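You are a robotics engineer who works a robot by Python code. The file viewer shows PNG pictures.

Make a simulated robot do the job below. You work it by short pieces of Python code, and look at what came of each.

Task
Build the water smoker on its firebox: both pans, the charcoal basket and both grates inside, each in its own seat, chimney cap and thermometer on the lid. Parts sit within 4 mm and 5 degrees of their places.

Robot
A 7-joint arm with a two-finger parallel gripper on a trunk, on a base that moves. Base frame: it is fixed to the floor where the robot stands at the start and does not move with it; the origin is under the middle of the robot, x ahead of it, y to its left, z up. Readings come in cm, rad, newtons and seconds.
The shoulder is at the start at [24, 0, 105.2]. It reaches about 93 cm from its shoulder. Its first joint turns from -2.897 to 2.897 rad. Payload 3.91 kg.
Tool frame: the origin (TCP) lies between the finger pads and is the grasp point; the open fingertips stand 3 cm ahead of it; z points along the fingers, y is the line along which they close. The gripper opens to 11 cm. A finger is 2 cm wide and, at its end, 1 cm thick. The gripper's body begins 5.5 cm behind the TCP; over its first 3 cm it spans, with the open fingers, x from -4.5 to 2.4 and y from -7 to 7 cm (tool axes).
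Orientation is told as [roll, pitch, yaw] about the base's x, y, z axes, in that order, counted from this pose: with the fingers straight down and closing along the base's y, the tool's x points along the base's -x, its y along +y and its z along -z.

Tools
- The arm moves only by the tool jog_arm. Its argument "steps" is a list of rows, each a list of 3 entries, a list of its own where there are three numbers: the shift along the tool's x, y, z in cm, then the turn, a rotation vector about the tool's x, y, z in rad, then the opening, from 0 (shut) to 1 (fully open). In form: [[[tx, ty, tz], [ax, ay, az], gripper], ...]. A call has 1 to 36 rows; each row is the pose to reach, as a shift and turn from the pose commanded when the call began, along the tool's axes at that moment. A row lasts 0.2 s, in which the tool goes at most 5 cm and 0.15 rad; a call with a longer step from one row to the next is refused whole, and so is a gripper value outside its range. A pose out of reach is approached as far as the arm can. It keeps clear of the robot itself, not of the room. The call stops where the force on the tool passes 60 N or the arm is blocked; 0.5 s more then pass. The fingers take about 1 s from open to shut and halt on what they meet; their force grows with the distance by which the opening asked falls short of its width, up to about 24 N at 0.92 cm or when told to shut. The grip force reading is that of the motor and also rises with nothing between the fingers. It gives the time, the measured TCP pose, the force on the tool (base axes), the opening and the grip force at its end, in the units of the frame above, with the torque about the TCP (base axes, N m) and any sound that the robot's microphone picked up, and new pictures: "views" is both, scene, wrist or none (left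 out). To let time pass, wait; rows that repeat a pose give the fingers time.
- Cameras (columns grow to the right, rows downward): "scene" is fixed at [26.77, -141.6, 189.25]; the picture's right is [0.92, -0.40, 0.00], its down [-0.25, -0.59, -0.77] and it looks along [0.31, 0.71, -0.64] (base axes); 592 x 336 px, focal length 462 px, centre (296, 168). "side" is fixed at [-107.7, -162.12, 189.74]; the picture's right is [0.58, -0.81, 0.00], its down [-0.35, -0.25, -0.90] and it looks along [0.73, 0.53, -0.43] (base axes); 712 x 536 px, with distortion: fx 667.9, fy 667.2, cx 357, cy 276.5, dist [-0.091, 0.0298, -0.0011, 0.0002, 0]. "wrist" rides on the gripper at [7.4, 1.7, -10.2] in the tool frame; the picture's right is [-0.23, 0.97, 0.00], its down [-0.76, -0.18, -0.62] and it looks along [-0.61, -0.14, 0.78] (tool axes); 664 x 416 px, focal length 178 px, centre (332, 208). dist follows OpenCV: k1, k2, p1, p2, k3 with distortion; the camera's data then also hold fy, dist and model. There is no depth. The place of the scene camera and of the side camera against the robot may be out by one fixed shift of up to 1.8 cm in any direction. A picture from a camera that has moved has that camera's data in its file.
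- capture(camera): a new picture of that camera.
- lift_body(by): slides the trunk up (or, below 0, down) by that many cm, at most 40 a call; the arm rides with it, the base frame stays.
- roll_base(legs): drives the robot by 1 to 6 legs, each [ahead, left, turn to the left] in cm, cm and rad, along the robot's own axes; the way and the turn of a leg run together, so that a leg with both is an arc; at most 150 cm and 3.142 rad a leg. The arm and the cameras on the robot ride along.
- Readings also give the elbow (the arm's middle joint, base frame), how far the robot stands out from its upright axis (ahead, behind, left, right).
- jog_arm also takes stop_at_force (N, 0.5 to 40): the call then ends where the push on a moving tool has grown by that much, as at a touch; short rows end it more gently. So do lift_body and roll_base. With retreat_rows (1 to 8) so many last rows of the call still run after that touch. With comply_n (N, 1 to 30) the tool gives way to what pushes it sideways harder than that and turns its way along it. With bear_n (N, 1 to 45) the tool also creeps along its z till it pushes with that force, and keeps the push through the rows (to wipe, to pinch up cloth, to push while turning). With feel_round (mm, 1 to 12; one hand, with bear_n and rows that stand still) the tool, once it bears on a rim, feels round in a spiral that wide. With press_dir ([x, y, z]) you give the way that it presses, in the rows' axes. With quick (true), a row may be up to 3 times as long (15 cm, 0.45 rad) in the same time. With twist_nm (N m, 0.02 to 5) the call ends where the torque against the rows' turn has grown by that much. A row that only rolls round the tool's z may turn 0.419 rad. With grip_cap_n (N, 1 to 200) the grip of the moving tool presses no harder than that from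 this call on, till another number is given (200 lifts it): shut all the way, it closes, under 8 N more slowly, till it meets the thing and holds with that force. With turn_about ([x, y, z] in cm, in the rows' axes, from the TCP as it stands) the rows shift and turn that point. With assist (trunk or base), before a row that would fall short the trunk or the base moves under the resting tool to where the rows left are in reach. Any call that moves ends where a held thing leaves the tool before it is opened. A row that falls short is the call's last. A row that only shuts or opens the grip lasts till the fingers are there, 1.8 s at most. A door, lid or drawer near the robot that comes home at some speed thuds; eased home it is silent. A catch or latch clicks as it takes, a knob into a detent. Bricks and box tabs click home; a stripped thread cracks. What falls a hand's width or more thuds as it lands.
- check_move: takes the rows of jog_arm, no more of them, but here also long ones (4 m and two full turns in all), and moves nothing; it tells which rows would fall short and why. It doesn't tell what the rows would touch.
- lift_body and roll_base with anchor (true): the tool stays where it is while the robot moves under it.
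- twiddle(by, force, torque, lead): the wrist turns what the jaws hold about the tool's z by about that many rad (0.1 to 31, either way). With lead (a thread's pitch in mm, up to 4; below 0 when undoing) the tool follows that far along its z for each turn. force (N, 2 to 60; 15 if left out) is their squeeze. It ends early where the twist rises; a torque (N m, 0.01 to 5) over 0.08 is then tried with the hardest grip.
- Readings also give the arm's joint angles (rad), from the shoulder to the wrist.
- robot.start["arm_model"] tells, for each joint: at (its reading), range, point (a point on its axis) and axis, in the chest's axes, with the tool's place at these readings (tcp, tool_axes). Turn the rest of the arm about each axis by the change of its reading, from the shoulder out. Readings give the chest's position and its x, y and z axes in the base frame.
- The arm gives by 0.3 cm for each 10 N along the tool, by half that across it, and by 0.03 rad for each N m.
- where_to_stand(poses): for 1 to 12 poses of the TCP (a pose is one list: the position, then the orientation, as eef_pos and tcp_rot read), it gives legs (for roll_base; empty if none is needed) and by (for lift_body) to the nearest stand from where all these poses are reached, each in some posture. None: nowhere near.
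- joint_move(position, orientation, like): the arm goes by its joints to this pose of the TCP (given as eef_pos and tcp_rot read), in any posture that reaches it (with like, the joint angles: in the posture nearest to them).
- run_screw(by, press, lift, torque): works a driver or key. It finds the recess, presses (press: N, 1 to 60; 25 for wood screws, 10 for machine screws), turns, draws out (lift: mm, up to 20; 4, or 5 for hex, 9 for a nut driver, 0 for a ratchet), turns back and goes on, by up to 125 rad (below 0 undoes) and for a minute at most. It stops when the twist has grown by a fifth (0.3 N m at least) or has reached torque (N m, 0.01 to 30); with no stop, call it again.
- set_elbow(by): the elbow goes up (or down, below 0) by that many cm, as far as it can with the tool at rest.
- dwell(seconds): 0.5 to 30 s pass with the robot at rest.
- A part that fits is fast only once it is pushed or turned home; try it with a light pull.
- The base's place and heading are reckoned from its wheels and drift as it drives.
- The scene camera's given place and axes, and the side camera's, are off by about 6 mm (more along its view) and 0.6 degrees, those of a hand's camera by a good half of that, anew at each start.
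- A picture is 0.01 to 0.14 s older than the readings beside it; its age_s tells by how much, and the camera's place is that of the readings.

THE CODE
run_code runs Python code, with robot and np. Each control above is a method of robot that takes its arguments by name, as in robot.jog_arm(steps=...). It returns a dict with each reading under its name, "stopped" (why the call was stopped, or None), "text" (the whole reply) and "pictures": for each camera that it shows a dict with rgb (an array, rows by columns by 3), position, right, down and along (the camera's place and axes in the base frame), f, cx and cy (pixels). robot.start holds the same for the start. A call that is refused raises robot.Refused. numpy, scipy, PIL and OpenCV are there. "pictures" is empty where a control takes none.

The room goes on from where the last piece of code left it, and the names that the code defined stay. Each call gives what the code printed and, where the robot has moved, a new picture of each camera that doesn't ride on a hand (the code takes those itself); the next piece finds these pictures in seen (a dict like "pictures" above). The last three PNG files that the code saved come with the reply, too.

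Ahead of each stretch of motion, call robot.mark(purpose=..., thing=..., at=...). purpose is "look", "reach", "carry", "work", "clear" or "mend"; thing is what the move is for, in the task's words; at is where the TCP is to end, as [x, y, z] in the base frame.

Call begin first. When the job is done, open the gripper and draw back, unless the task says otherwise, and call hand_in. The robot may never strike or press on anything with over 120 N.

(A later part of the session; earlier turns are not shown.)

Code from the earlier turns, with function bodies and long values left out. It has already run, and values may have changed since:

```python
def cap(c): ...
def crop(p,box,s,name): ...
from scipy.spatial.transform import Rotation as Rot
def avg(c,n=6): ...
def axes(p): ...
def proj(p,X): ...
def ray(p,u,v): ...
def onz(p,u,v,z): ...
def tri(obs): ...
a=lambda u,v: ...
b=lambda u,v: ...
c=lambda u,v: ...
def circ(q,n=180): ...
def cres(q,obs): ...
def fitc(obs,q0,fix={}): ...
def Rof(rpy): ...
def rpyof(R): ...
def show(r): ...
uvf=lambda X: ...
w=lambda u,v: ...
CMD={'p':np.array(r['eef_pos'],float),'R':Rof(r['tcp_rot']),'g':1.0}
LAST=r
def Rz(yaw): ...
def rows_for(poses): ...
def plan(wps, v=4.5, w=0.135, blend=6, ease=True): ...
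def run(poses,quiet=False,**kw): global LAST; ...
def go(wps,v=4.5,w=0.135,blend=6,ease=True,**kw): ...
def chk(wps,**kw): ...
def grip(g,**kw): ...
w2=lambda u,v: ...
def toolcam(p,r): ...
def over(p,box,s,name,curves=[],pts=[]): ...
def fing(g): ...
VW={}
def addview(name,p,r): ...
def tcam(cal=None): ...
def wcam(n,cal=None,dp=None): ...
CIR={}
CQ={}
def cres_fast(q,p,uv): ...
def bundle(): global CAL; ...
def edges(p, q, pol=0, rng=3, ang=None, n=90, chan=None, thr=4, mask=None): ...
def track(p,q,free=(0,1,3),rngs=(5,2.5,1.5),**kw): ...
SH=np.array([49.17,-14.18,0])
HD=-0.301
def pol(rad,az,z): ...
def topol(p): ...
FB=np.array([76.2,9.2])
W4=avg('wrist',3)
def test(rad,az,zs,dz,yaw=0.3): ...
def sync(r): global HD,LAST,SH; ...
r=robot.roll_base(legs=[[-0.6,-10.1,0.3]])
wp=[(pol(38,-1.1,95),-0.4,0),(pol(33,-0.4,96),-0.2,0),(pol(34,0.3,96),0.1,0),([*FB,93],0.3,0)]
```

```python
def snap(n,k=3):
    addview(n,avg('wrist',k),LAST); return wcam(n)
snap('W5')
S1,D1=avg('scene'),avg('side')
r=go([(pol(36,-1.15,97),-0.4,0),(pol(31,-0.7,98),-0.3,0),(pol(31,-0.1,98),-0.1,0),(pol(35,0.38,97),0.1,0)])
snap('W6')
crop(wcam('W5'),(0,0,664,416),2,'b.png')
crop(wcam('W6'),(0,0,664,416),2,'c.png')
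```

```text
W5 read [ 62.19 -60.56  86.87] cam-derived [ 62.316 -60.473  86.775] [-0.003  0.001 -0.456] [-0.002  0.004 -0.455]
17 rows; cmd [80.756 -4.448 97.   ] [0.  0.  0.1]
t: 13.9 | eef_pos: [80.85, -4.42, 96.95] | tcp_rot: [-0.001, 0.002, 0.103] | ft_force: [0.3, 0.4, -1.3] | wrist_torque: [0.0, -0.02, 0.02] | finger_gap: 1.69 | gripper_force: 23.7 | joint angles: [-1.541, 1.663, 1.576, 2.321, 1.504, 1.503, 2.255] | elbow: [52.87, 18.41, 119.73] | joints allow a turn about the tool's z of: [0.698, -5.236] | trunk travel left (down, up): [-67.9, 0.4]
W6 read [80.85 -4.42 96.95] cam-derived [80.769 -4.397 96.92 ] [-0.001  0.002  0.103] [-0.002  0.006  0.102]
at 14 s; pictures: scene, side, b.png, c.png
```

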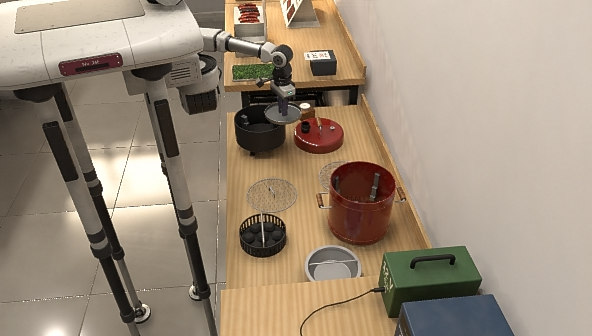

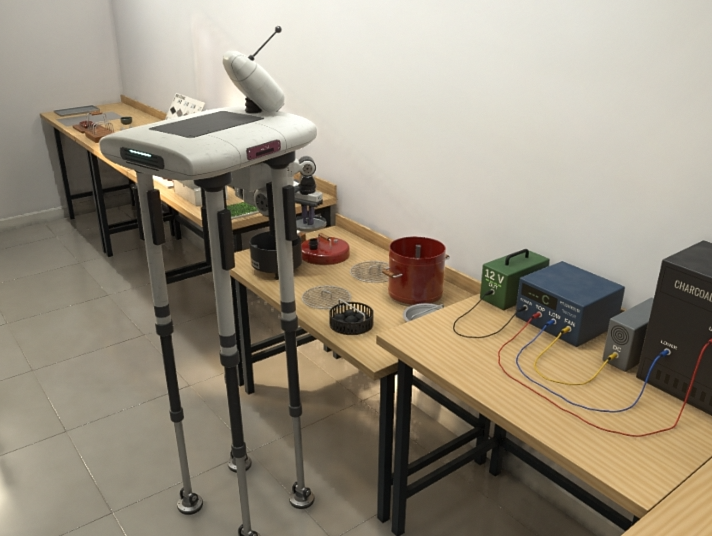

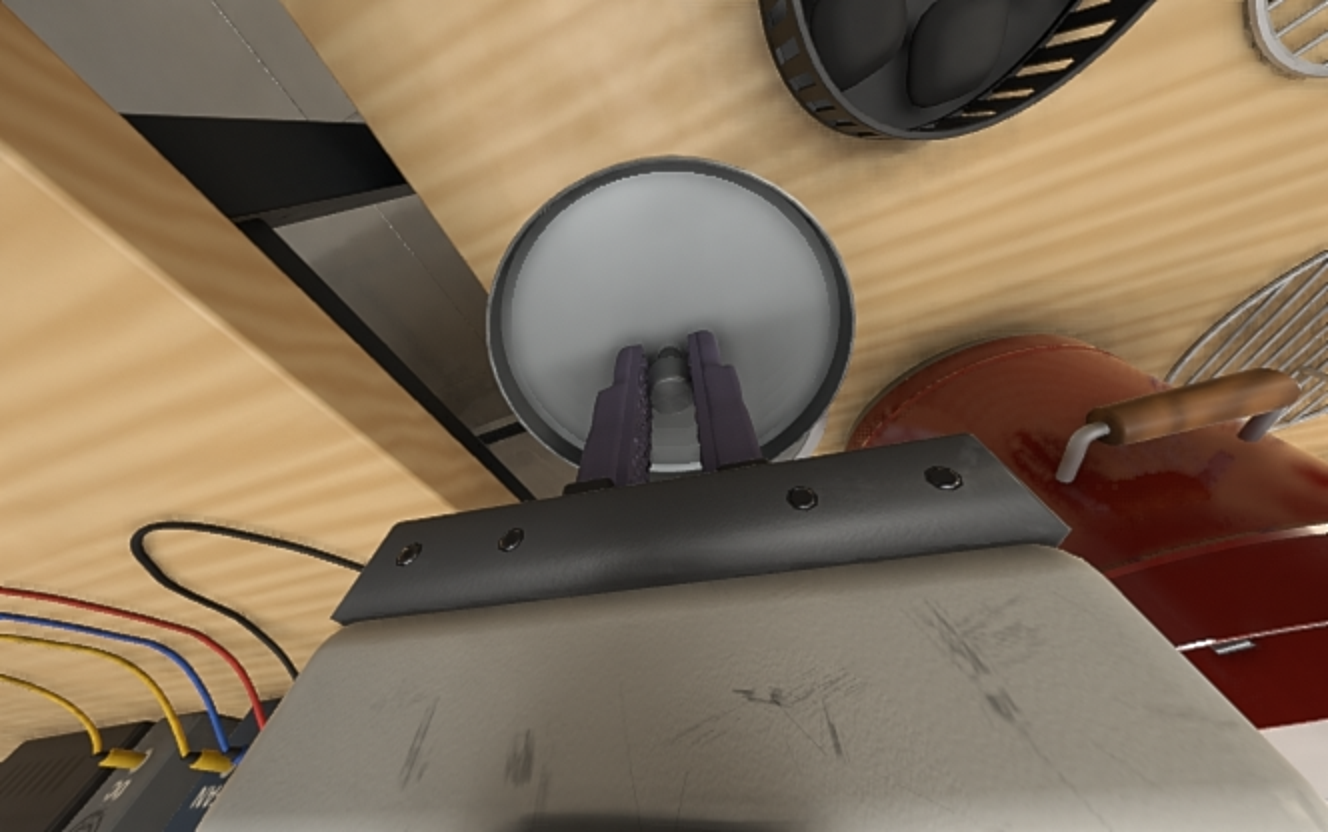

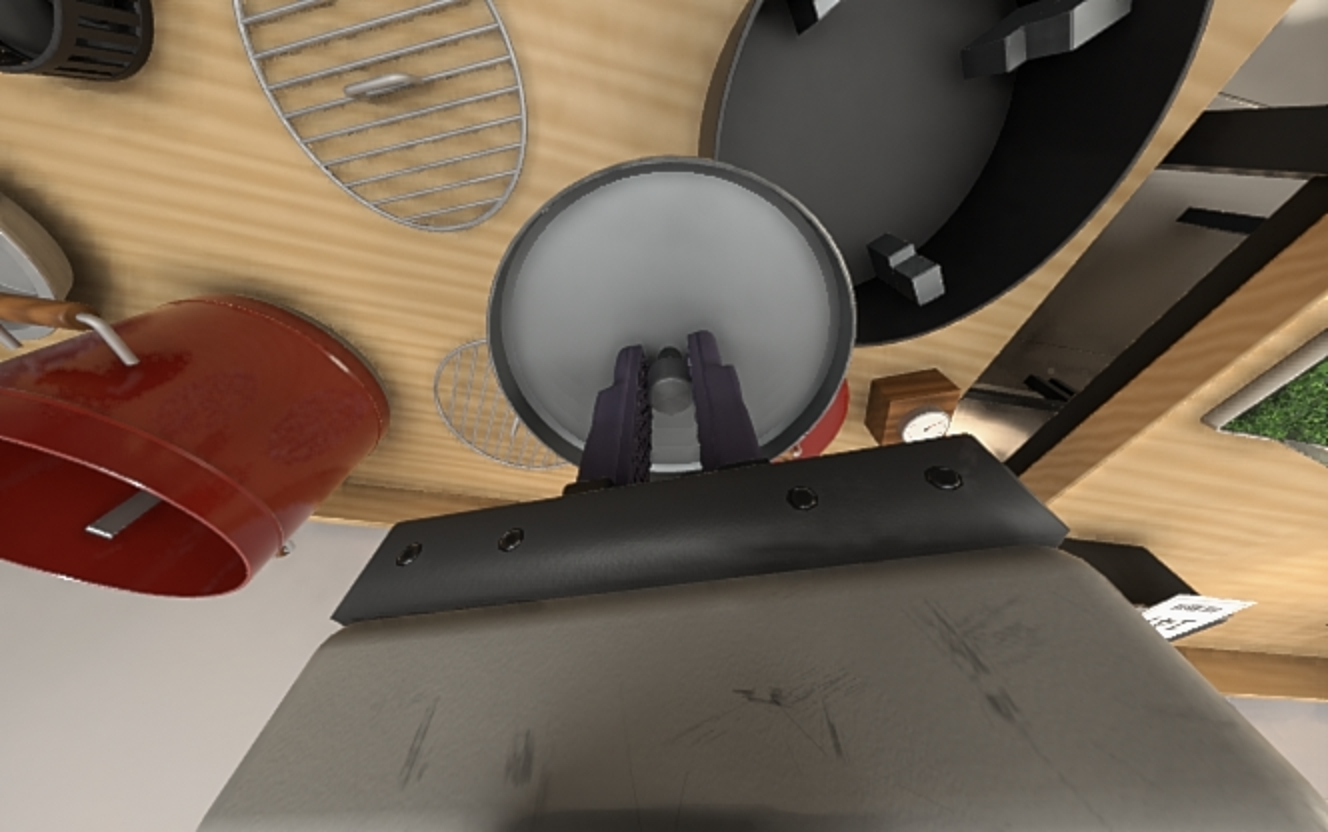

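```python
p6=wcam('W6'); g6=lambda u,v:(p6,u/2,v/2)
q,e=fitc([g6(750,5),g6(722,90),g6(714,150),g6(870,346),g6(960,322),g6(1060,248),g6(1150,140),g6(1195,60),g6(1213,5)],[76,9,86,10.5],fix={2:86}); print(q,e)
notpan=lambda u,v:((u-336)/96)**2+((v-160)/86)**2>1 and v<215+max(0,(480-u))*0.15
q,uv6=track(p6,q,rngs=(2,1.5),pol=1,chan=[1,0,0],ang=[(350,200)],mask=notpan,n=180)
over(p6,(330,0,630,200),4,'a.png',[proj(p6,circ(q))],uv6)
r=go([([q[0],q[1],96],0.2,0),([q[0],q[1],91.5],0.2,0)],blend=4)
snap('W7'); crop(wcam('W7'),(0,0,664,416),2,'c.png')
```

```text
[75.686  8.591 86.    10.174] 0.57
 track [75.698  8.569 86.    10.195] 57 / 57 rms 0.15
6 rows; cmd [75.698  8.569 91.5  ] [0.  0.  0.2]
t: 15.5 | eef_pos: [75.74, 8.76, 91.64] | tcp_rot: [0.004, 0.003, 0.203] | ft_force: [0.7, -0.1, -1.5] | wrist_torque: [0.0, 0.01, 0.02] | finger_gap: 1.69 | gripper_force: 24.9 | joint angles: [-1.864, 1.607, 1.712, 2.229, 1.628, 1.44, 2.567] | elbow: [41.34, 18.46, 117.32] | joints allow a turn about the tool's z of: [0.349, -5.585] | trunk travel left (down, up): [-67.9, 0.4]
W7 read [75.74  8.76 91.64] cam-derived [75.778  8.817 91.623] [0.004 0.003 0.203] [0.003 0.004 0.202]
at 15 s; pictures: scene, side, a.png, c.png
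```

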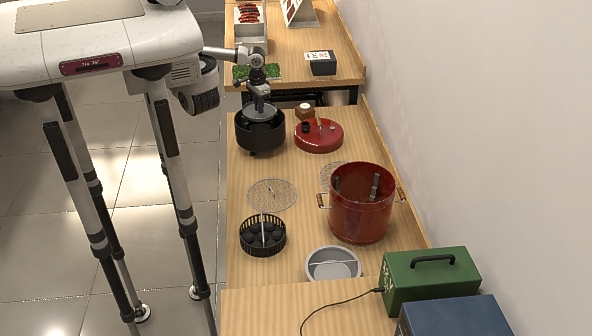

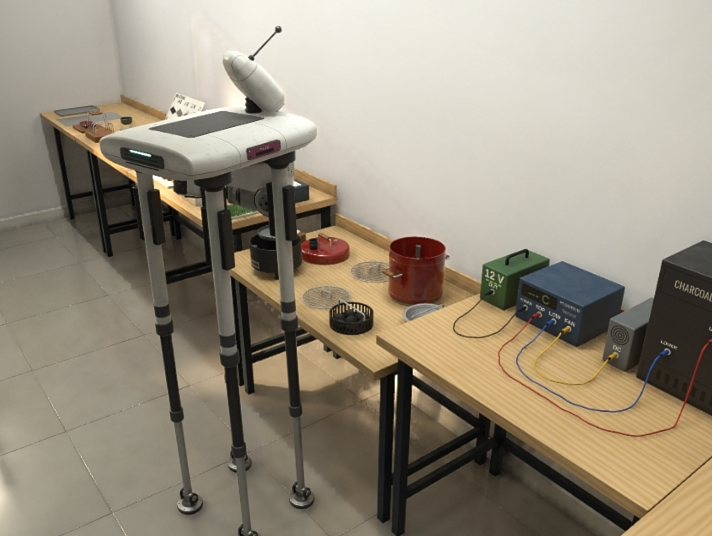

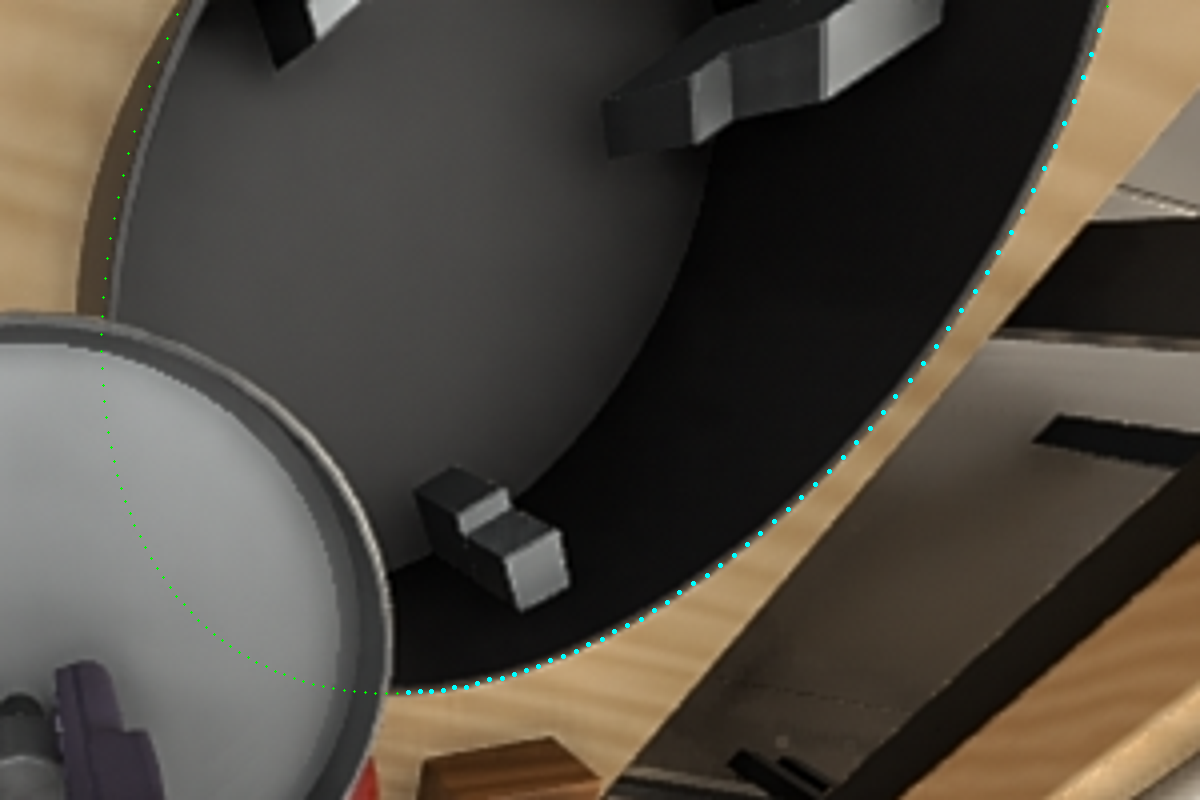

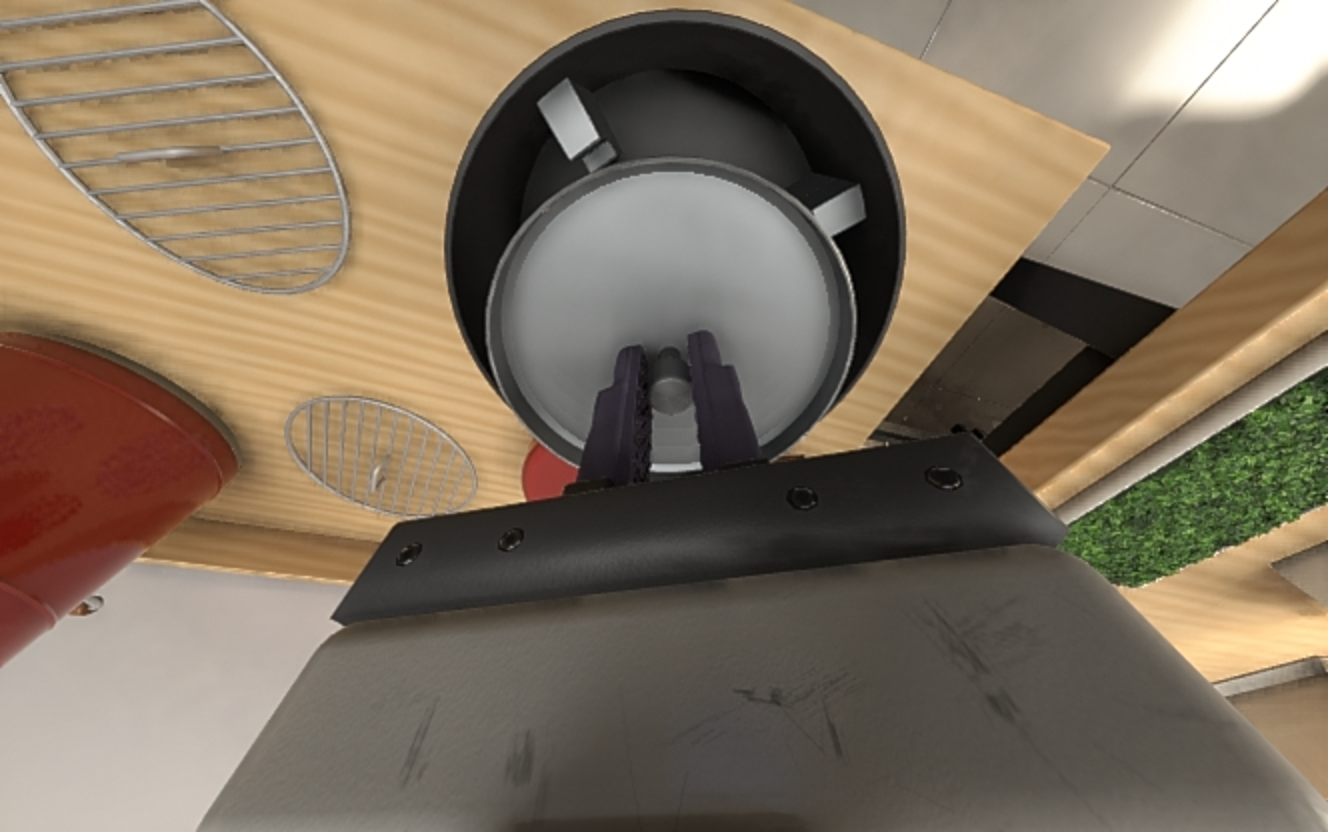

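```python
p7=wcam('W7')
q7,uv7=track(p7,q,pol=1,chan=[1,0,0],mask=notpan,n=180)
CIR['fire']={'W6':np.r_[uv6,[[330+110/4,300/4],[330+133/4,150/4],[330+188/4,2/4]]],'W7':uv7}; CQ['fire']=q7
bundle()
crop(p7,(250,20,450,130),6,'a.png')
crop(p6,(380,0,580,160),6,'b.png')
# held pan in tool frame
def held(n):
    t=tcam(); F=np.diag([1,-1,-1.]); A=axes(t)@F
    return dict(position=F@t['position'],right=A[0],down=A[1],along=A[2],f=178.1,cx=332.,cy=208.,rgb=VW[n]['rgb'])  # x, -y, -z of tool
h=held('W5'); qh,uvh=track(h,[0,0,-2.2,7.05],free=(0,1,2),rngs=(2,1.5),pol=1,chan=[1,0,-1],mask=lambda u,v:v<200)
over(h,(220,60,450,260),5,'c.png',[proj(h,circ(qh))],uvh)
```

```text
track [75.572  9.078 86.    10.096] 113 / 113 rms 0.13
cal [-0.073 -0.221  0.082 -0.001  0.001  0.002] sd [0.088 0.047 0.144 0.002 0.002 0.003] fing [-0.046  0.12  -0.004] cost 17.751085589800354
knob [ 50.092 -59.637  75.815] [0.142 0.202 0.712]
tc [ 38.145 -65.12   72.879] [0.168 0.229 0.526]
nc [ 37.837 -65.936  86.271] [0.104 0.137 0.207]
ash [ 50.254 -59.89   73.51    6.991] [0.071 0.084 0.197 0.038]
fire [75.829  9.083 85.359 10.511] [0.104 0.063 0.203 0.07 ]
 track [-0.159 -0.019 -2.138  7.05 ] 49 / 50 rms 0.23
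at 15 s; pictures: a.png, b.png, c.png
```

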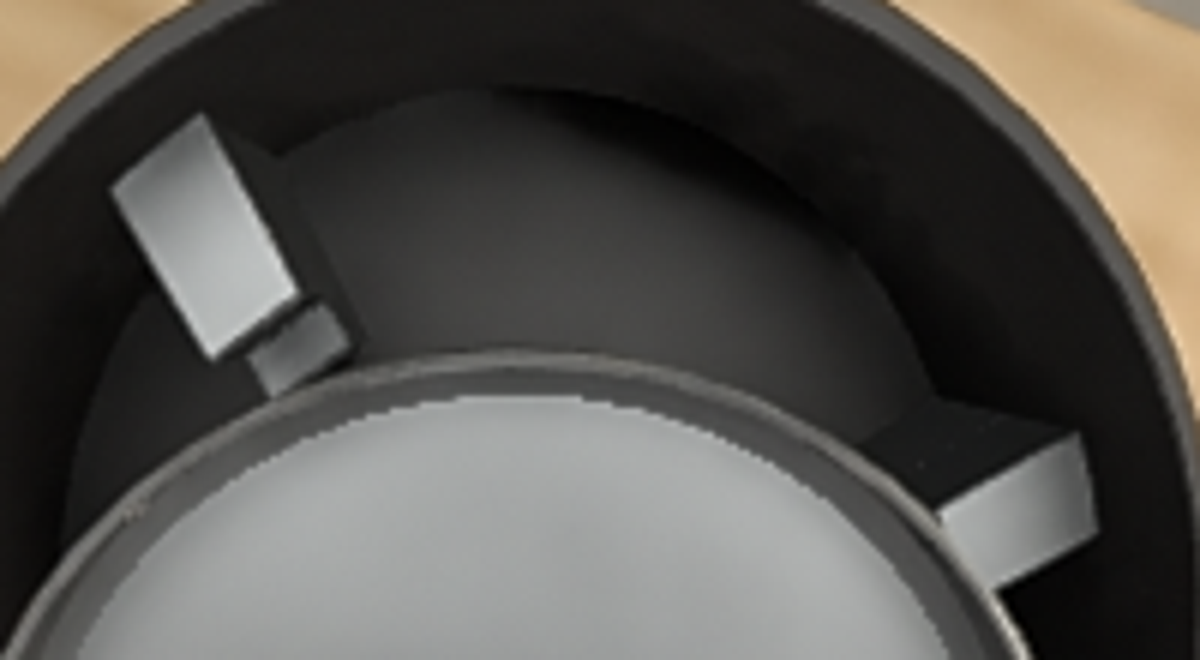

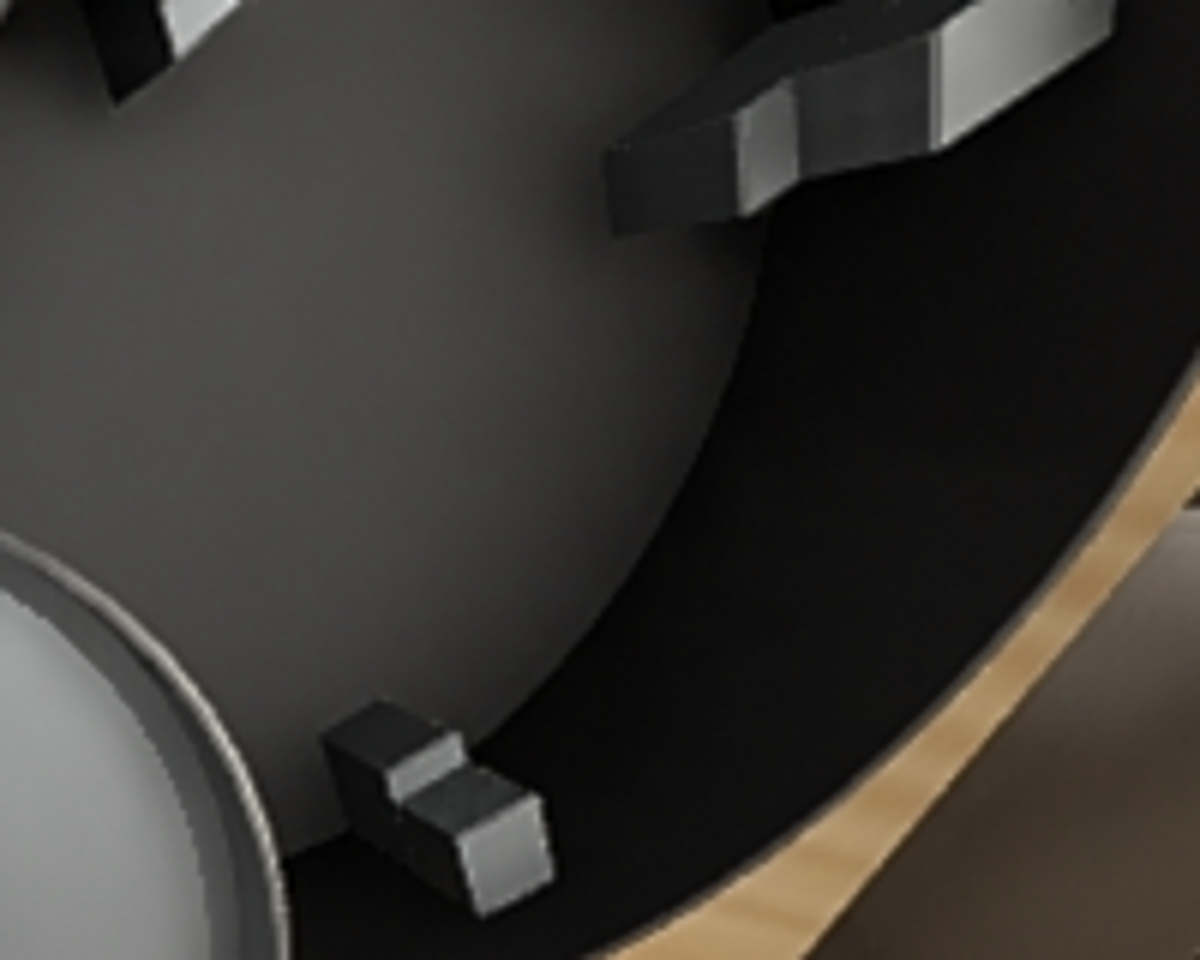

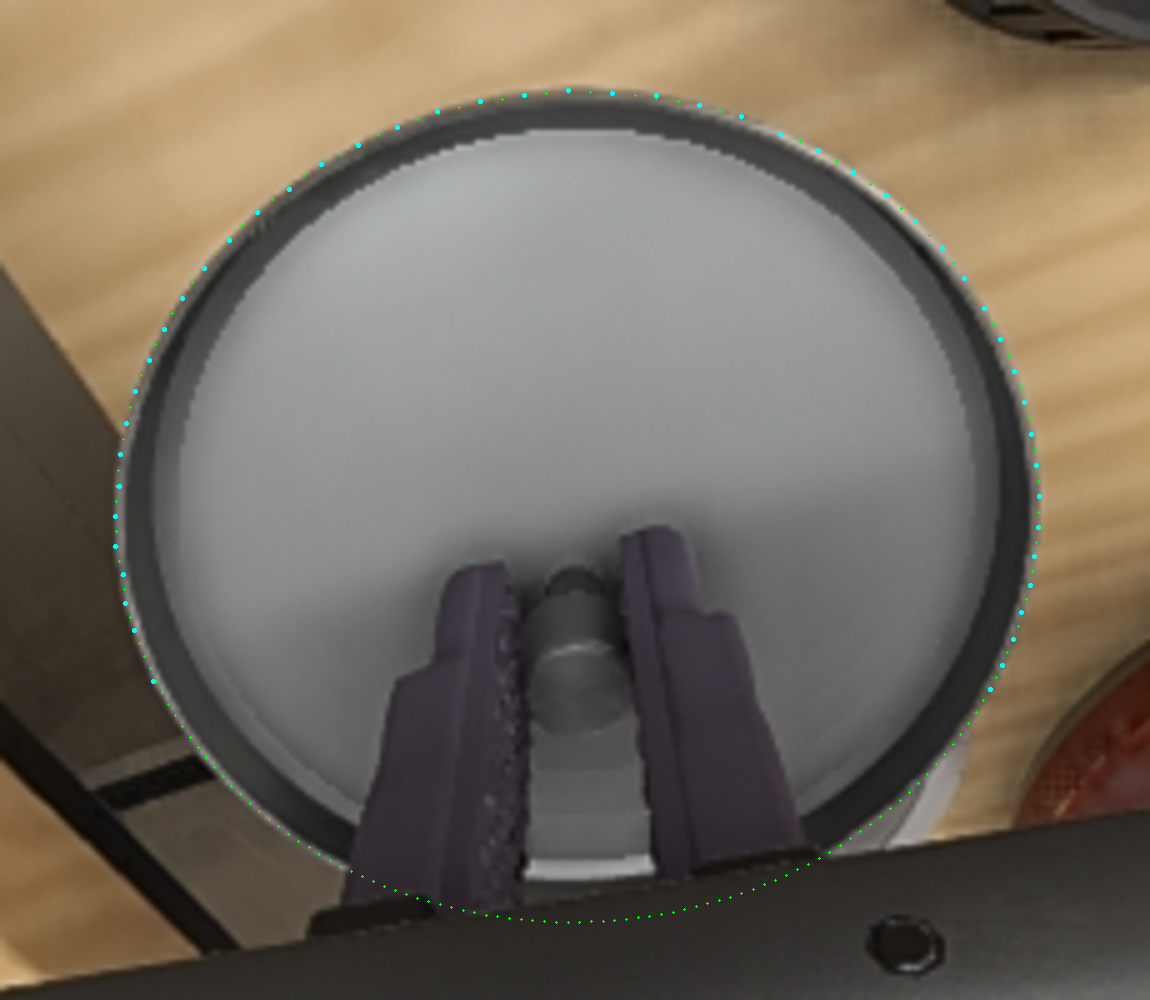

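```python
FB=CQ['fire'][:2].copy()
a7=lambda u,v:(p7,250+u/6,20+v/6); b6=lambda u,v:(p6,380+u/6,v/6)
p6=wcam('W6');p7=wcam('W7')
def rz(X): return np.r_[np.linalg.norm(X[:2]-FB),np.degrees(np.arctan2(*(X[:2]-FB)[::-1])),X[2]]
print('floor',fitc([a7(460,88),a7(300,148),a7(90,385),a7(850,245),a7(925,370),b6(765,250),b6(700,465),b6(590,635),b6(490,738),b6(310,848)],[*FB,76,10.2]))
print('step corner',rz(tri([a7(272,398),b6(175,60)])[0]),tri([a7(272,398),b6(175,60)]))
print('top corner',rz(tri([a7(1100,530),b6(1115,30)])[0]))
for z in (75.6,76,76.4): print('foot',[rz(onz(*b6(*uv),z)) for uv in[(603,150),(613,240),(320,738),(380,700),(118,103)]])
for z in (79,79.5,80): print('step',[rz(onz(*b6(*uv),z)) for uv in[(735,115),(742,217),(387,770),(455,732),(175,60)]])
for z in (82.5,83,83.5): print('top',[rz(onz(*b6(*uv),z)) for uv in[(933,35),(935,150),(457,838),(535,795)]],[rz(onz(*a7(*uv),z)) for uv in[(212,362),(300,293),(110,185),(203,113)]])
```

```text
floor (array([75.904,  9.009, 75.925, 10.251]), np.float64(0.43))
step corner [   7.278 -145.785   79.42 ] (array([69.81,  4.99, 79.42]), [array([0.2, 0.3]), array([-0.1, -0.4])])
top corner [ 10.286 113.299  82.27 ]
foot [array([  7.293, 123.711,  75.6  ]), array([  7.275, 110.776,  75.6  ]), array([ 7.412, 21.792, 75.6  ]), array([ 7.379, 34.046, 75.6  ]), array([   7.212, -146.761,   75.6  ])]
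foot [array([  7.084, 124.639,  76.   ]), array([  7.043, 111.471,  76.   ]), array([ 7.231, 20.693, 76.   ]), array([ 7.171, 33.113, 76.   ]), array([   7.235, -145.823,   76.   ])]
foot [array([  6.877, 125.623,  76.4  ]), array([  6.812, 112.214,  76.4  ]), array([ 7.053, 19.538, 76.4  ]), array([ 6.965, 32.123, 76.4  ]), array([   7.26 , -144.891,   76.4  ])]
step [array([  7.435, 122.831,  79.   ]), array([  7.456, 110.241,  79.   ]), array([ 7.437, 22.827, 79.   ]), array([ 7.511, 34.854, 79.   ]), array([   7.221, -146.861,   79.   ])]
step [array([  7.137, 124.102,  79.5  ]), array([  7.127, 111.19 ,  79.5  ]), array([ 7.181, 21.294, 79.5  ]), array([ 7.215, 33.571, 79.5  ]), array([   7.253, -145.547,   79.5  ])]
step [array([  6.843, 125.482,  80.   ]), array([  6.8 , 112.23,  80.  ]), array([ 6.929, 19.648, 80.   ]), array([ 6.923, 32.18 , 80.   ]), array([   7.289, -144.246,   80.   ])]
top [array([  7.833, 123.684,  82.5  ]), array([  7.856, 112.357,  82.5  ]), array([ 7.945, 21.209, 82.5  ]), array([ 7.924, 32.805, 82.5  ])] [array([   8.017, -146.793,   82.5  ]), array([   8.04 , -158.151,   82.5  ]), array([  10.221, -148.15 ,   82.5  ]), array([  10.17 , -156.837,   82.5  ])]
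top [array([  7.488, 125.089,  83.   ]), array([  7.477, 113.453,  83.   ]), array([ 7.648, 19.535, 83.   ]), array([ 7.584, 31.361, 83.   ])] [array([   7.977, -147.509,   83.   ]), array([   8.015, -158.612,   83.   ]), array([  10.126, -148.691,   83.   ]), array([  10.088, -157.228,   83.   ])]
top [array([  7.147, 126.629,  83.5  ]), array([  7.101, 114.666,  83.5  ]), array([ 7.358, 17.727, 83.5  ]), array([ 7.25 , 29.784, 83.5  ])] [array([   7.938, -148.231,   83.5  ]), array([   7.991, -159.077,   83.5  ]), array([  10.032, -149.242,   83.5  ]), array([  10.007, -157.625,   83.5  ])]
at 15 s; pictures: none, as the robot has not moved
```

```python
robot.mark(purpose='carry',thing='ash pan',at=[75.7,9.05,79.4])
r=go([([75.66,8.98,83.9],0.2,0)],v=3)
p8=snap('W8'); crop(p8,(0,0,664,416),2,'c.png')
q8,uv8=track(p8,CQ['fire'],free=(0,1,2),pol=1,chan=[1,0,0],mask=notpan,n=180); CIR['fire']['W8']=uv8; bundle(); print(VW['W8']['p']+VW['W8']['dp'][:3])
```

```text
5 rows; cmd [75.66  8.98 83.9 ] [0.  0.  0.2]
t: 16.8 | eef_pos: [75.76, 8.99, 83.87] | tcp_rot: [0.004, 0.003, 0.202] | ft_force: [0.1, -1.0, -1.6] | wrist_torque: [0.01, 0.0, 0.0] | finger_gap: 1.69 | gripper_force: 23.9 | joint angles: [-1.841, 1.504, 1.885, 2.168, 1.808, 1.354, 2.573] | elbow: [41.92, 17.97, 113.02] | joints allow a turn about the tool's z of: [0.349, -5.76] | trunk travel left (down, up): [-67.9, 0.4]
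W8 read [75.76  8.99 83.87] cam-derived [75.918  9.017 83.92 ] [0.004 0.003 0.202] [0.003 0.003 0.203]
 track [75.861  9.025 85.479 10.511] 61 / 62 rms 0.21
cal [-0.063 -0.24   0.056 -0.002  0.002  0.002] sd [0.086 0.044 0.14  0.002 0.002 0.003] fing [-0.044  0.127 -0.003] cost 20.087425377552123
knob [ 50.078 -59.611  75.86 ] [0.142 0.199 0.708]
tc [ 38.142 -65.098  72.895] [0.168 0.228 0.527]
nc [ 37.83  -65.925  86.284] [0.103 0.135 0.206]
ash [ 50.244 -59.865  73.541   6.986] [0.07  0.08  0.194 0.038]
fire [75.782  9.039 85.527 10.444] [0.093 0.051 0.165 0.054]
[75.827  9.016 83.87 ]
at 17 s; pictures: scene, side, c.png
```

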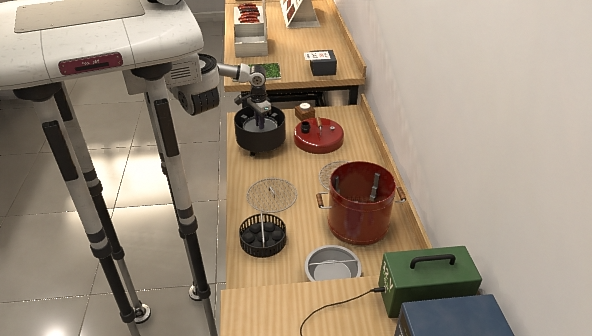

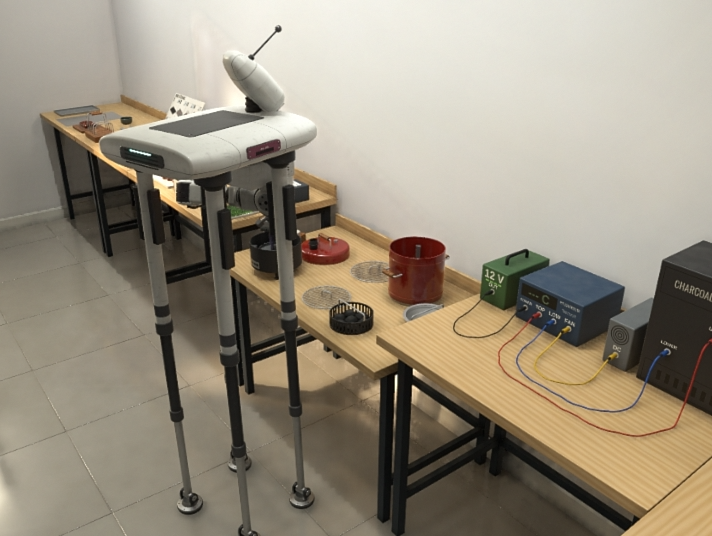

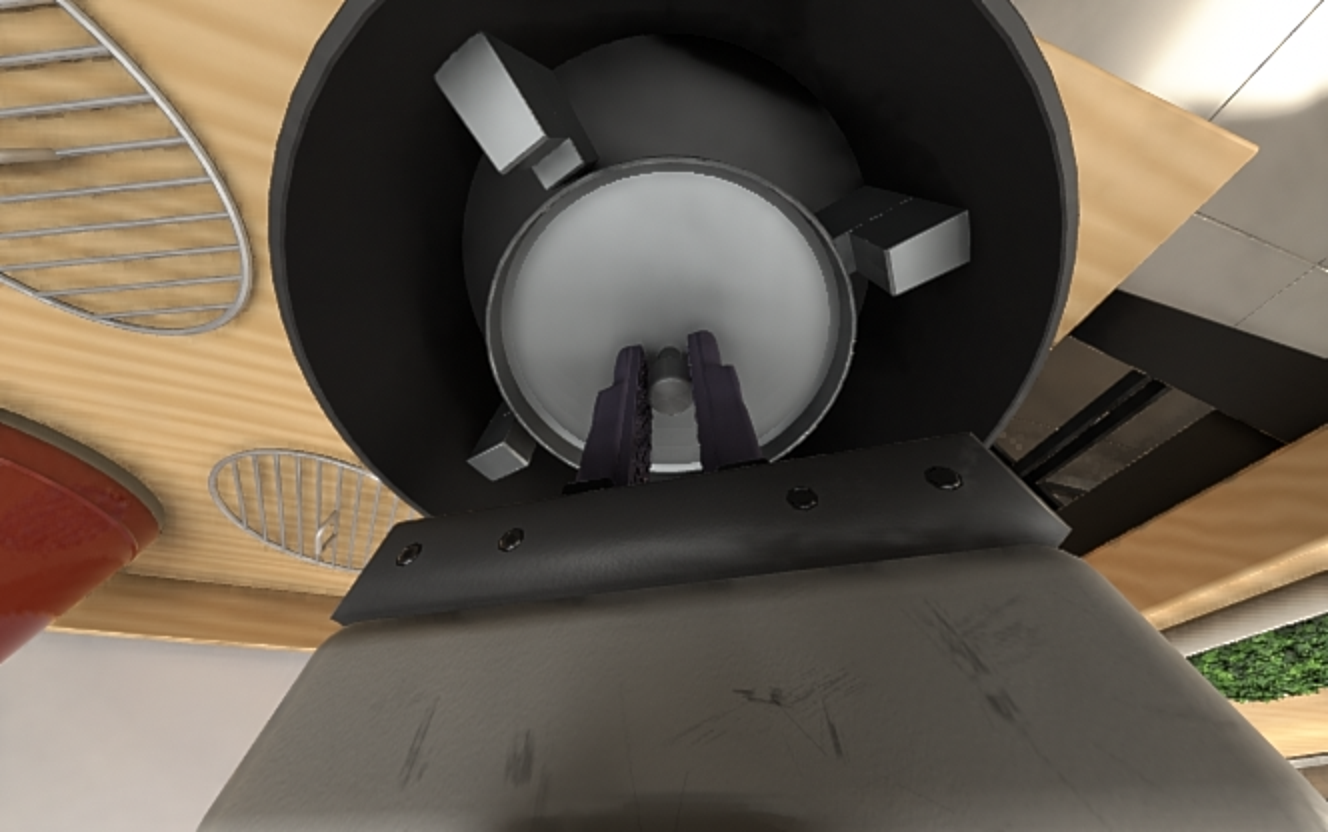

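```python
def down(x,y,z1,step=0.5,R=None,g=None,**kw):
    z0=CMD['p'][2]; n=int(np.ceil(abs(z0-z1)/step))
    return run([(np.array([x,y,z]),CMD['R'] if R is None else R,CMD['g'] if g is None else g) for z in np.linspace(z0,z1,n+1)[1:]],**kw)
r=down(75.54,8.98,78.9,stop_at_force=4)
p=snap('W9'); crop(p,(0,0,664,416),2,'c.png')
```

```text
10 rows; cmd [75.51  8.99 79.51] [0.004 0.003 0.202]
t: 19.4 | eef_pos: [75.51, 8.99, 79.51] | tcp_rot: [0.004, 0.003, 0.202] | ft_force: [-0.3, -0.5, -0.5] | wrist_torque: [-0.02, -0.01, 0.03] | finger_gap: 1.69 | gripper_force: 24.3 | joint angles: [-1.831, 1.449, 1.972, 2.121, 1.895, 1.306, 2.576] | elbow: [42.34, 18.13, 110.33] | joints allow a turn about the tool's z of: [0.524, -5.934] | trunk travel left (down, up): [-68.0, 0.3] | stopped in row 10: the force on the tool changed by as much as was asked; the commanded pose now lies on the row's line, as far along as the tool got
W9 read [75.51  8.99 79.51] cam-derived [75.449  9.038 79.382] [0.004 0.003 0.202] [0.004 0.007 0.203]
at 19 s; pictures: scene, side, c.png
```

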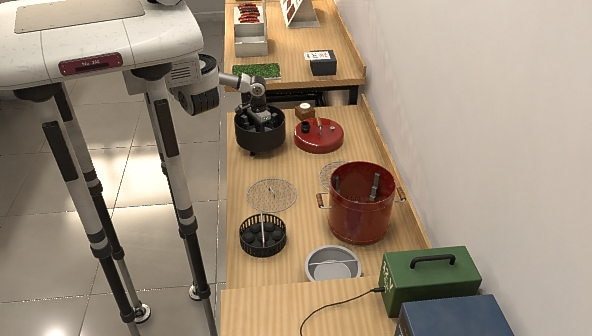

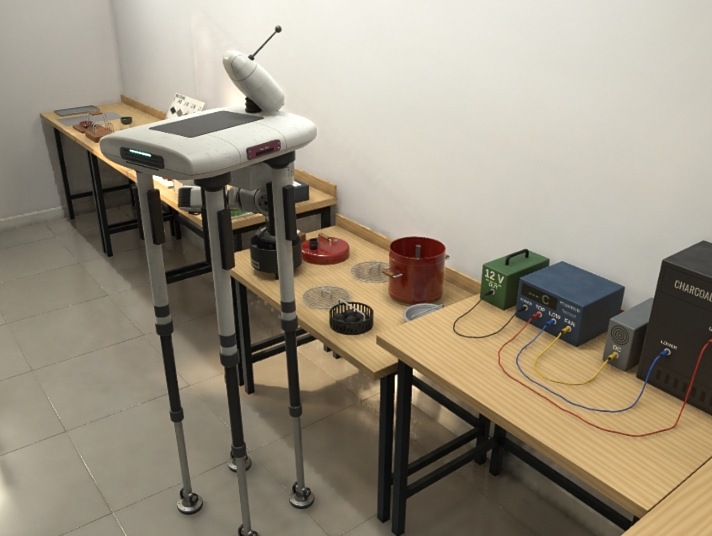

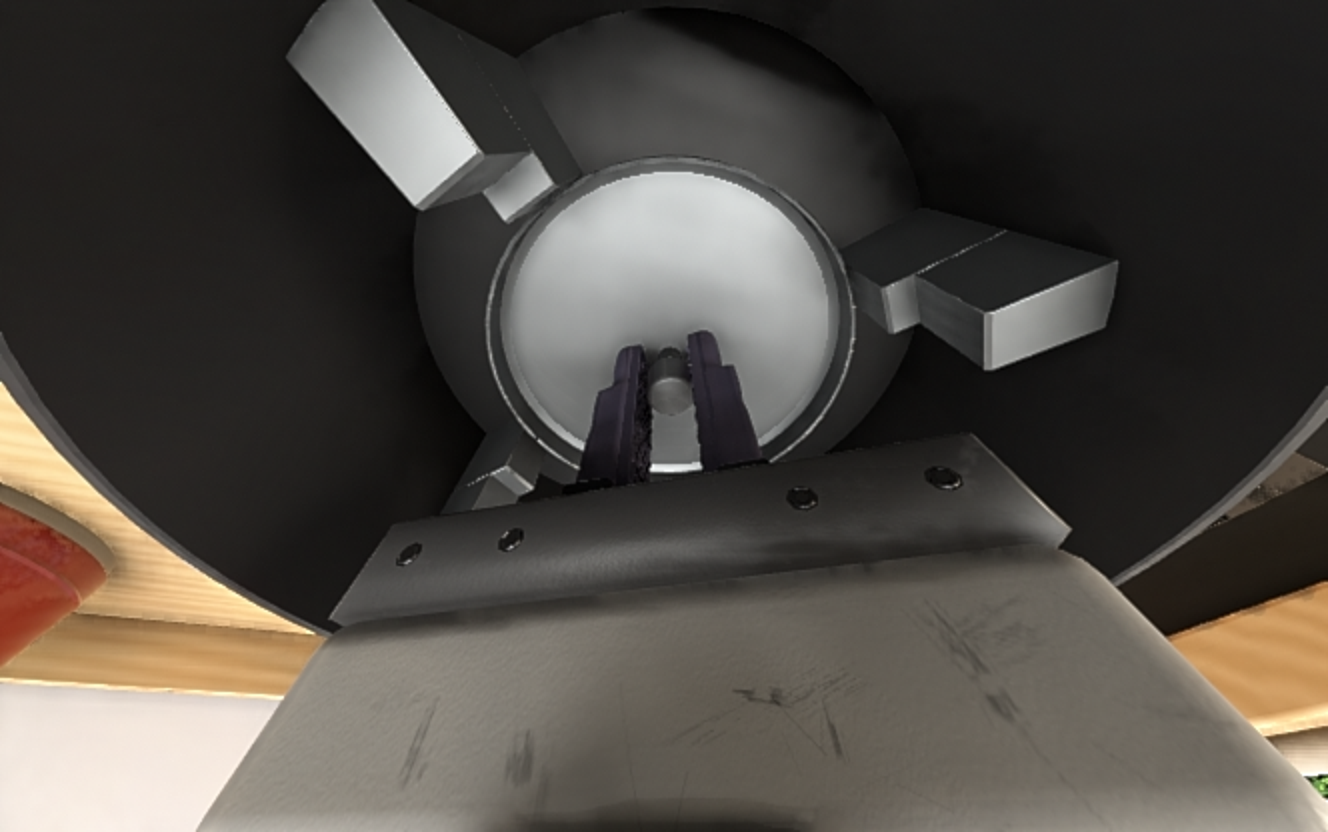

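```python
CMD['p']=np.array([75.54,8.98,79.48]); CMD['R']=Rz(0.2)
def run(poses,quiet=False,**kw):
    global LAST
    r=robot.jog_arm(steps=rows_for(poses),**kw); LAST=r
    if r['stopped']:
        e=np.array(r['eef_pos'],float); al=[(CMD['p'],CMD['R'],CMD['g'])]+list(poses); best=None
        for A,B in zip(al[:-1],al[1:]):
            d=np.array(B[0])-A[0]; t=np.clip((e-A[0])@d/max(d@d,1e-9),0,1); X=A[0]+t*d
            if best is None or np.linalg.norm(X-e)<best[0]: best=(np.linalg.norm(X-e),X,B[1],B[2])
        CMD['p'],CMD['R'],CMD['g']=best[1:]
    else: CMD['p'],CMD['R'],CMD['g']=np.array(poses[-1][0]),poses[-1][1],poses[-1][2]
    if not quiet: print(len(poses),'rows; cmd',CMD['p'],rpyof(CMD['R'])); print(' | '.join(l for l in r['text'].split('\n') if not l.startswith(('chest','stands','robot x'))))
    return r
robot.mark(purpose='clear',thing='ash pan',at=[75.5,9,92])
grip(0.34,quiet=True)
wp=[([75.54,8.98,95],0.2,.36),(pol(31,0.1,95),0.6,.36),(pol(28,-0.55,94),1.0,.36),([57.6,-42.2,89],1.265,.36)]
chk(wp)
robot.mark(purpose='reach',thing='charcoal basket',at=[57.6,-42.2,81])
r=go(wp)
p=snap('W10'); crop(p,(0,0,664,416),2,'c.png')
```

```text
19 would fall short: row 15, 16, 17, 18, 19 (row 15: joint 4 at its end (1 is at the shoulder); short by 3.2 cm and 0.052 rad; another posture of the arm reaches the last pose; with assist the robot looks for a place from which the rows are in reach)
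19 rows; cmd [ 57.6 -42.2  89. ] [0.    0.    1.265]
t: 23.6 | eef_pos: [70.71, -32.14, 93.52] | tcp_rot: [0.007, 0.0, 1.01] | ft_force: [0.0, -0.7, 0.2] | wrist_torque: [-0.03, 0.03, 0.01] | finger_gap: 4.0 | gripper_force: 0.1 | joint angles: [-0.698, 1.587, 1.669, 2.562, 1.637, 1.506, 0.262] | elbow: [78.26, 3.09, 116.79] | out of reach, approached as far as the arm can: row 15 (row 15: joint 4 at its end (1 is at the shoulder); short by 4.4 cm and 0.07 rad) | joints allow a turn about the tool's z of: [2.618, -3.316] | trunk travel left (down, up): [-68.0, 0.3]
W10 read [ 70.71 -32.14  93.52] cam-derived [ 70.812 -31.994  93.515] [0.007 0.    1.01 ] [0.006 0.002 1.012]
at 24 s; pictures: scene, side, c.png
```

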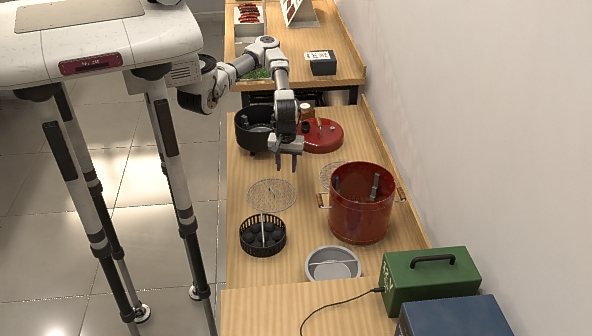

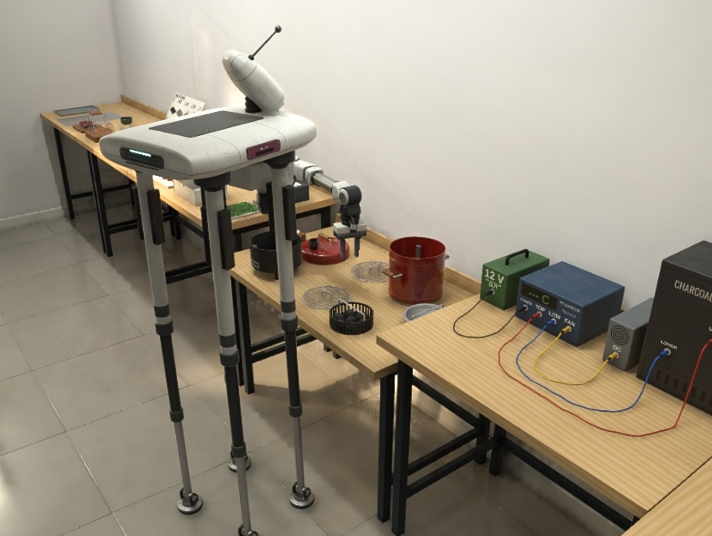

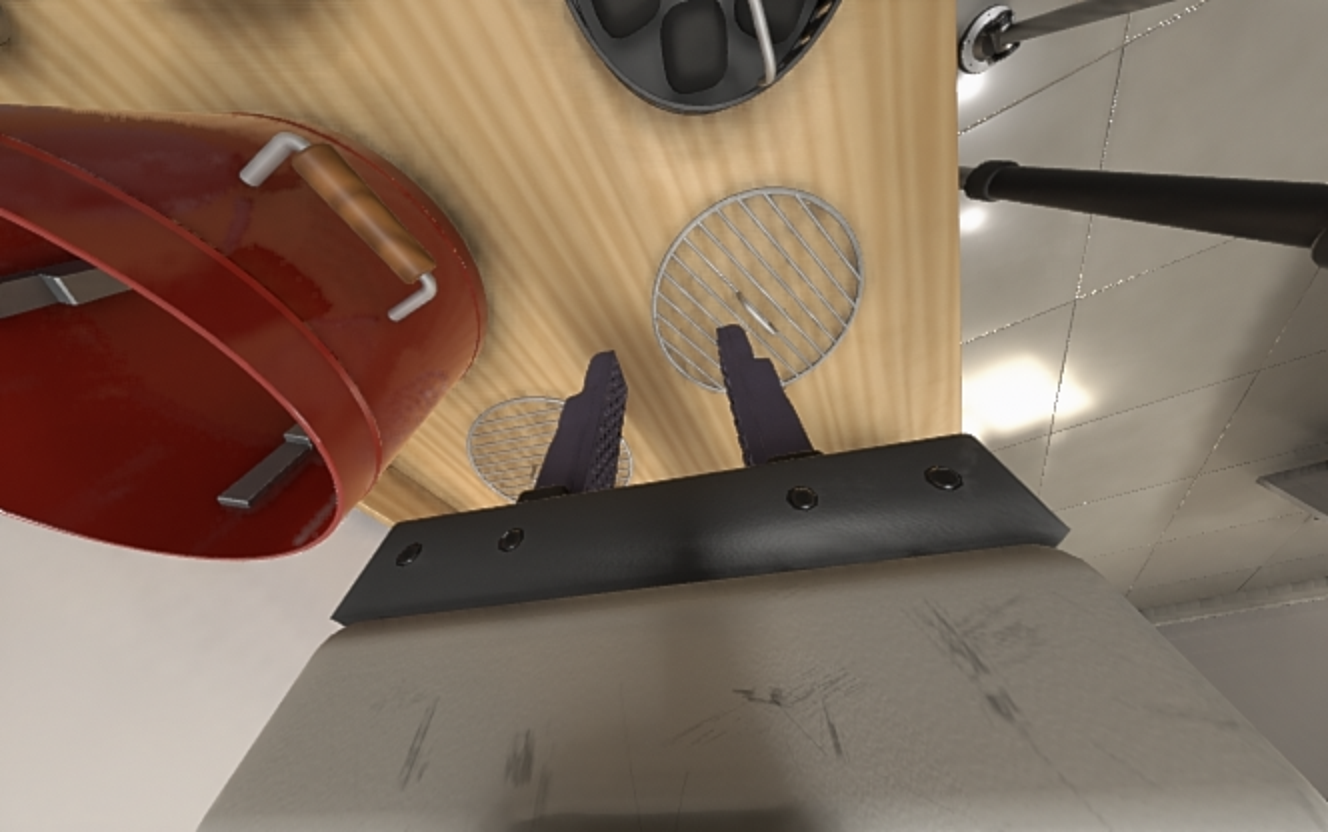

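```python
AM=robot.start['arm_model']
def fk(q):
    T=np.eye(4); pts=[]
    for i in range(7):
        pt=np.array(AM['point'][i]); pts.append((T@np.r_[pt,1])[:3])
        R=Rot.from_rotvec(np.array(AM['axis'][i])*(q[i]-AM['at'][i])).as_matrix(); M=np.eye(4); M[:3,:3]=R; M[:3,3]=pt-R@pt; T=T@M
    return np.array(pts),(T@np.r_[AM['tcp'],1])[:3]
for j4 in (0.035,0.2,0.5,0.8,2.5,2.56):
    q_=list(AM['at']);q_[3]=j4;pts,_=fk(q_);print(j4,np.linalg.norm(pts[5]-pts[1]))
print(r['stopped'],[k for k in r])
print(robot.check_move(steps=[[[0,0,0],[0,0,0],.36]])['text'])
CMD['p']=np.array([70.72,-32.07,93.52]); CMD['R']=Rof([0.005,0,1.01])
def wd(poses): return np.array([np.linalg.norm(p-R[:,2]*20.5-SH) for p,R,g in poses])
def chk(wps,**kw):
    ps=plan(wps,**kw); t=robot.check_move(steps=rows_for(ps))['text']; d=wd(ps); print(len(ps),t,'wrist dist',d.min().round(1),d.max().round(1)); return t.startswith('every row')
def go(wps,v=4.5,w=0.135,blend=6,ease=True,**kw):
    assert chk(wps,v=v,w=w,blend=blend,ease=ease)
    return run(plan(wps,v,w,blend,ease),**kw)
wp=[(pol(28,-0.9,89),1.15,.36),([57.6,-42.3,86],1.265,.36)]
chk(wp); print(wd(plan(wp)))
```

```text
0.035 72.11108235587672
0.2 72.34313647767615
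0.5 71.50550185155294
0.8 69.06211878220587
2.5 29.399019402692634
2.56 27.4031474241153
None ['stopped', 'text', 't', 'eef_pos', 'tcp_rot', 'ft_force', 'wrist_torque', 'finger_gap', 'gripper_force', 'joint angles', 'elbow', 'out of reach, approached as far as the arm can', "joints allow a turn about the tool's z of", 'trunk travel left (down, up)', 'robot x, y, heading', 'stands out', 'chest position', 'chest axes', 'pictures']
every row is in reach
6 every row is in reach wrist dist 27.3 28.6
[27.275 27.663 28.237 28.387 28.468 28.622]
at 24 s; pictures: scene, side
```

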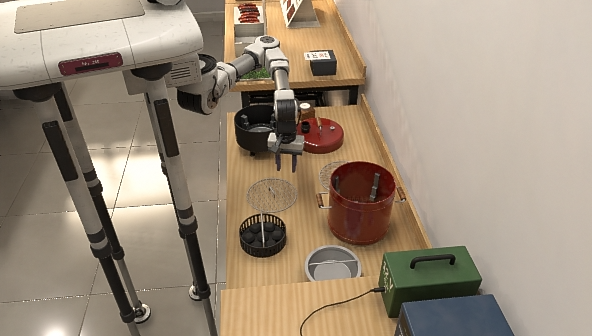

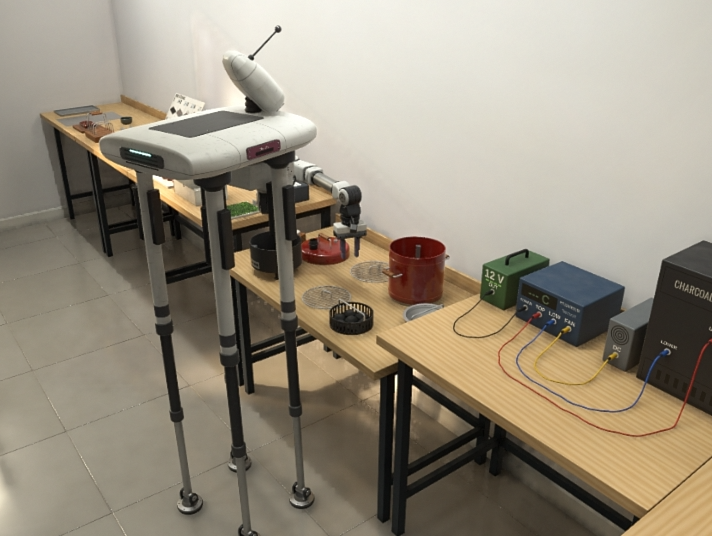

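```python
r=go(wp)
p=snap('W11'); crop(p,(0,0,664,416),2,'c.png')
```

```text
6 every row is in reach wrist dist 27.3 28.6
6 rows; cmd [ 57.6 -42.3  86. ] [0.    0.    1.265]
t: 25.2 | eef_pos: [57.8, -42.25, 86.33] | tcp_rot: [0.002, -0.001, 1.262] | ft_force: [0.5, -0.1, -0.5] | wrist_torque: [-0.01, 0.02, 0.02] | finger_gap: 4.0 | gripper_force: 0.1 | joint angles: [-0.11, 1.377, 1.874, 2.524, 1.927, 1.559, -0.571] | elbow: [83.46, -17.0, 108.48] | joints allow a turn about the tool's z of: [3.84, -2.618] | trunk travel left (down, up): [-68.0, 0.3]
W11 read [ 57.8  -42.25  86.33] cam-derived [ 57.841 -42.277  86.306] [ 0.002 -0.001  1.262] [ 0.001 -0.001  1.26 ]
at 25 s; pictures: scene, side, c.png
```

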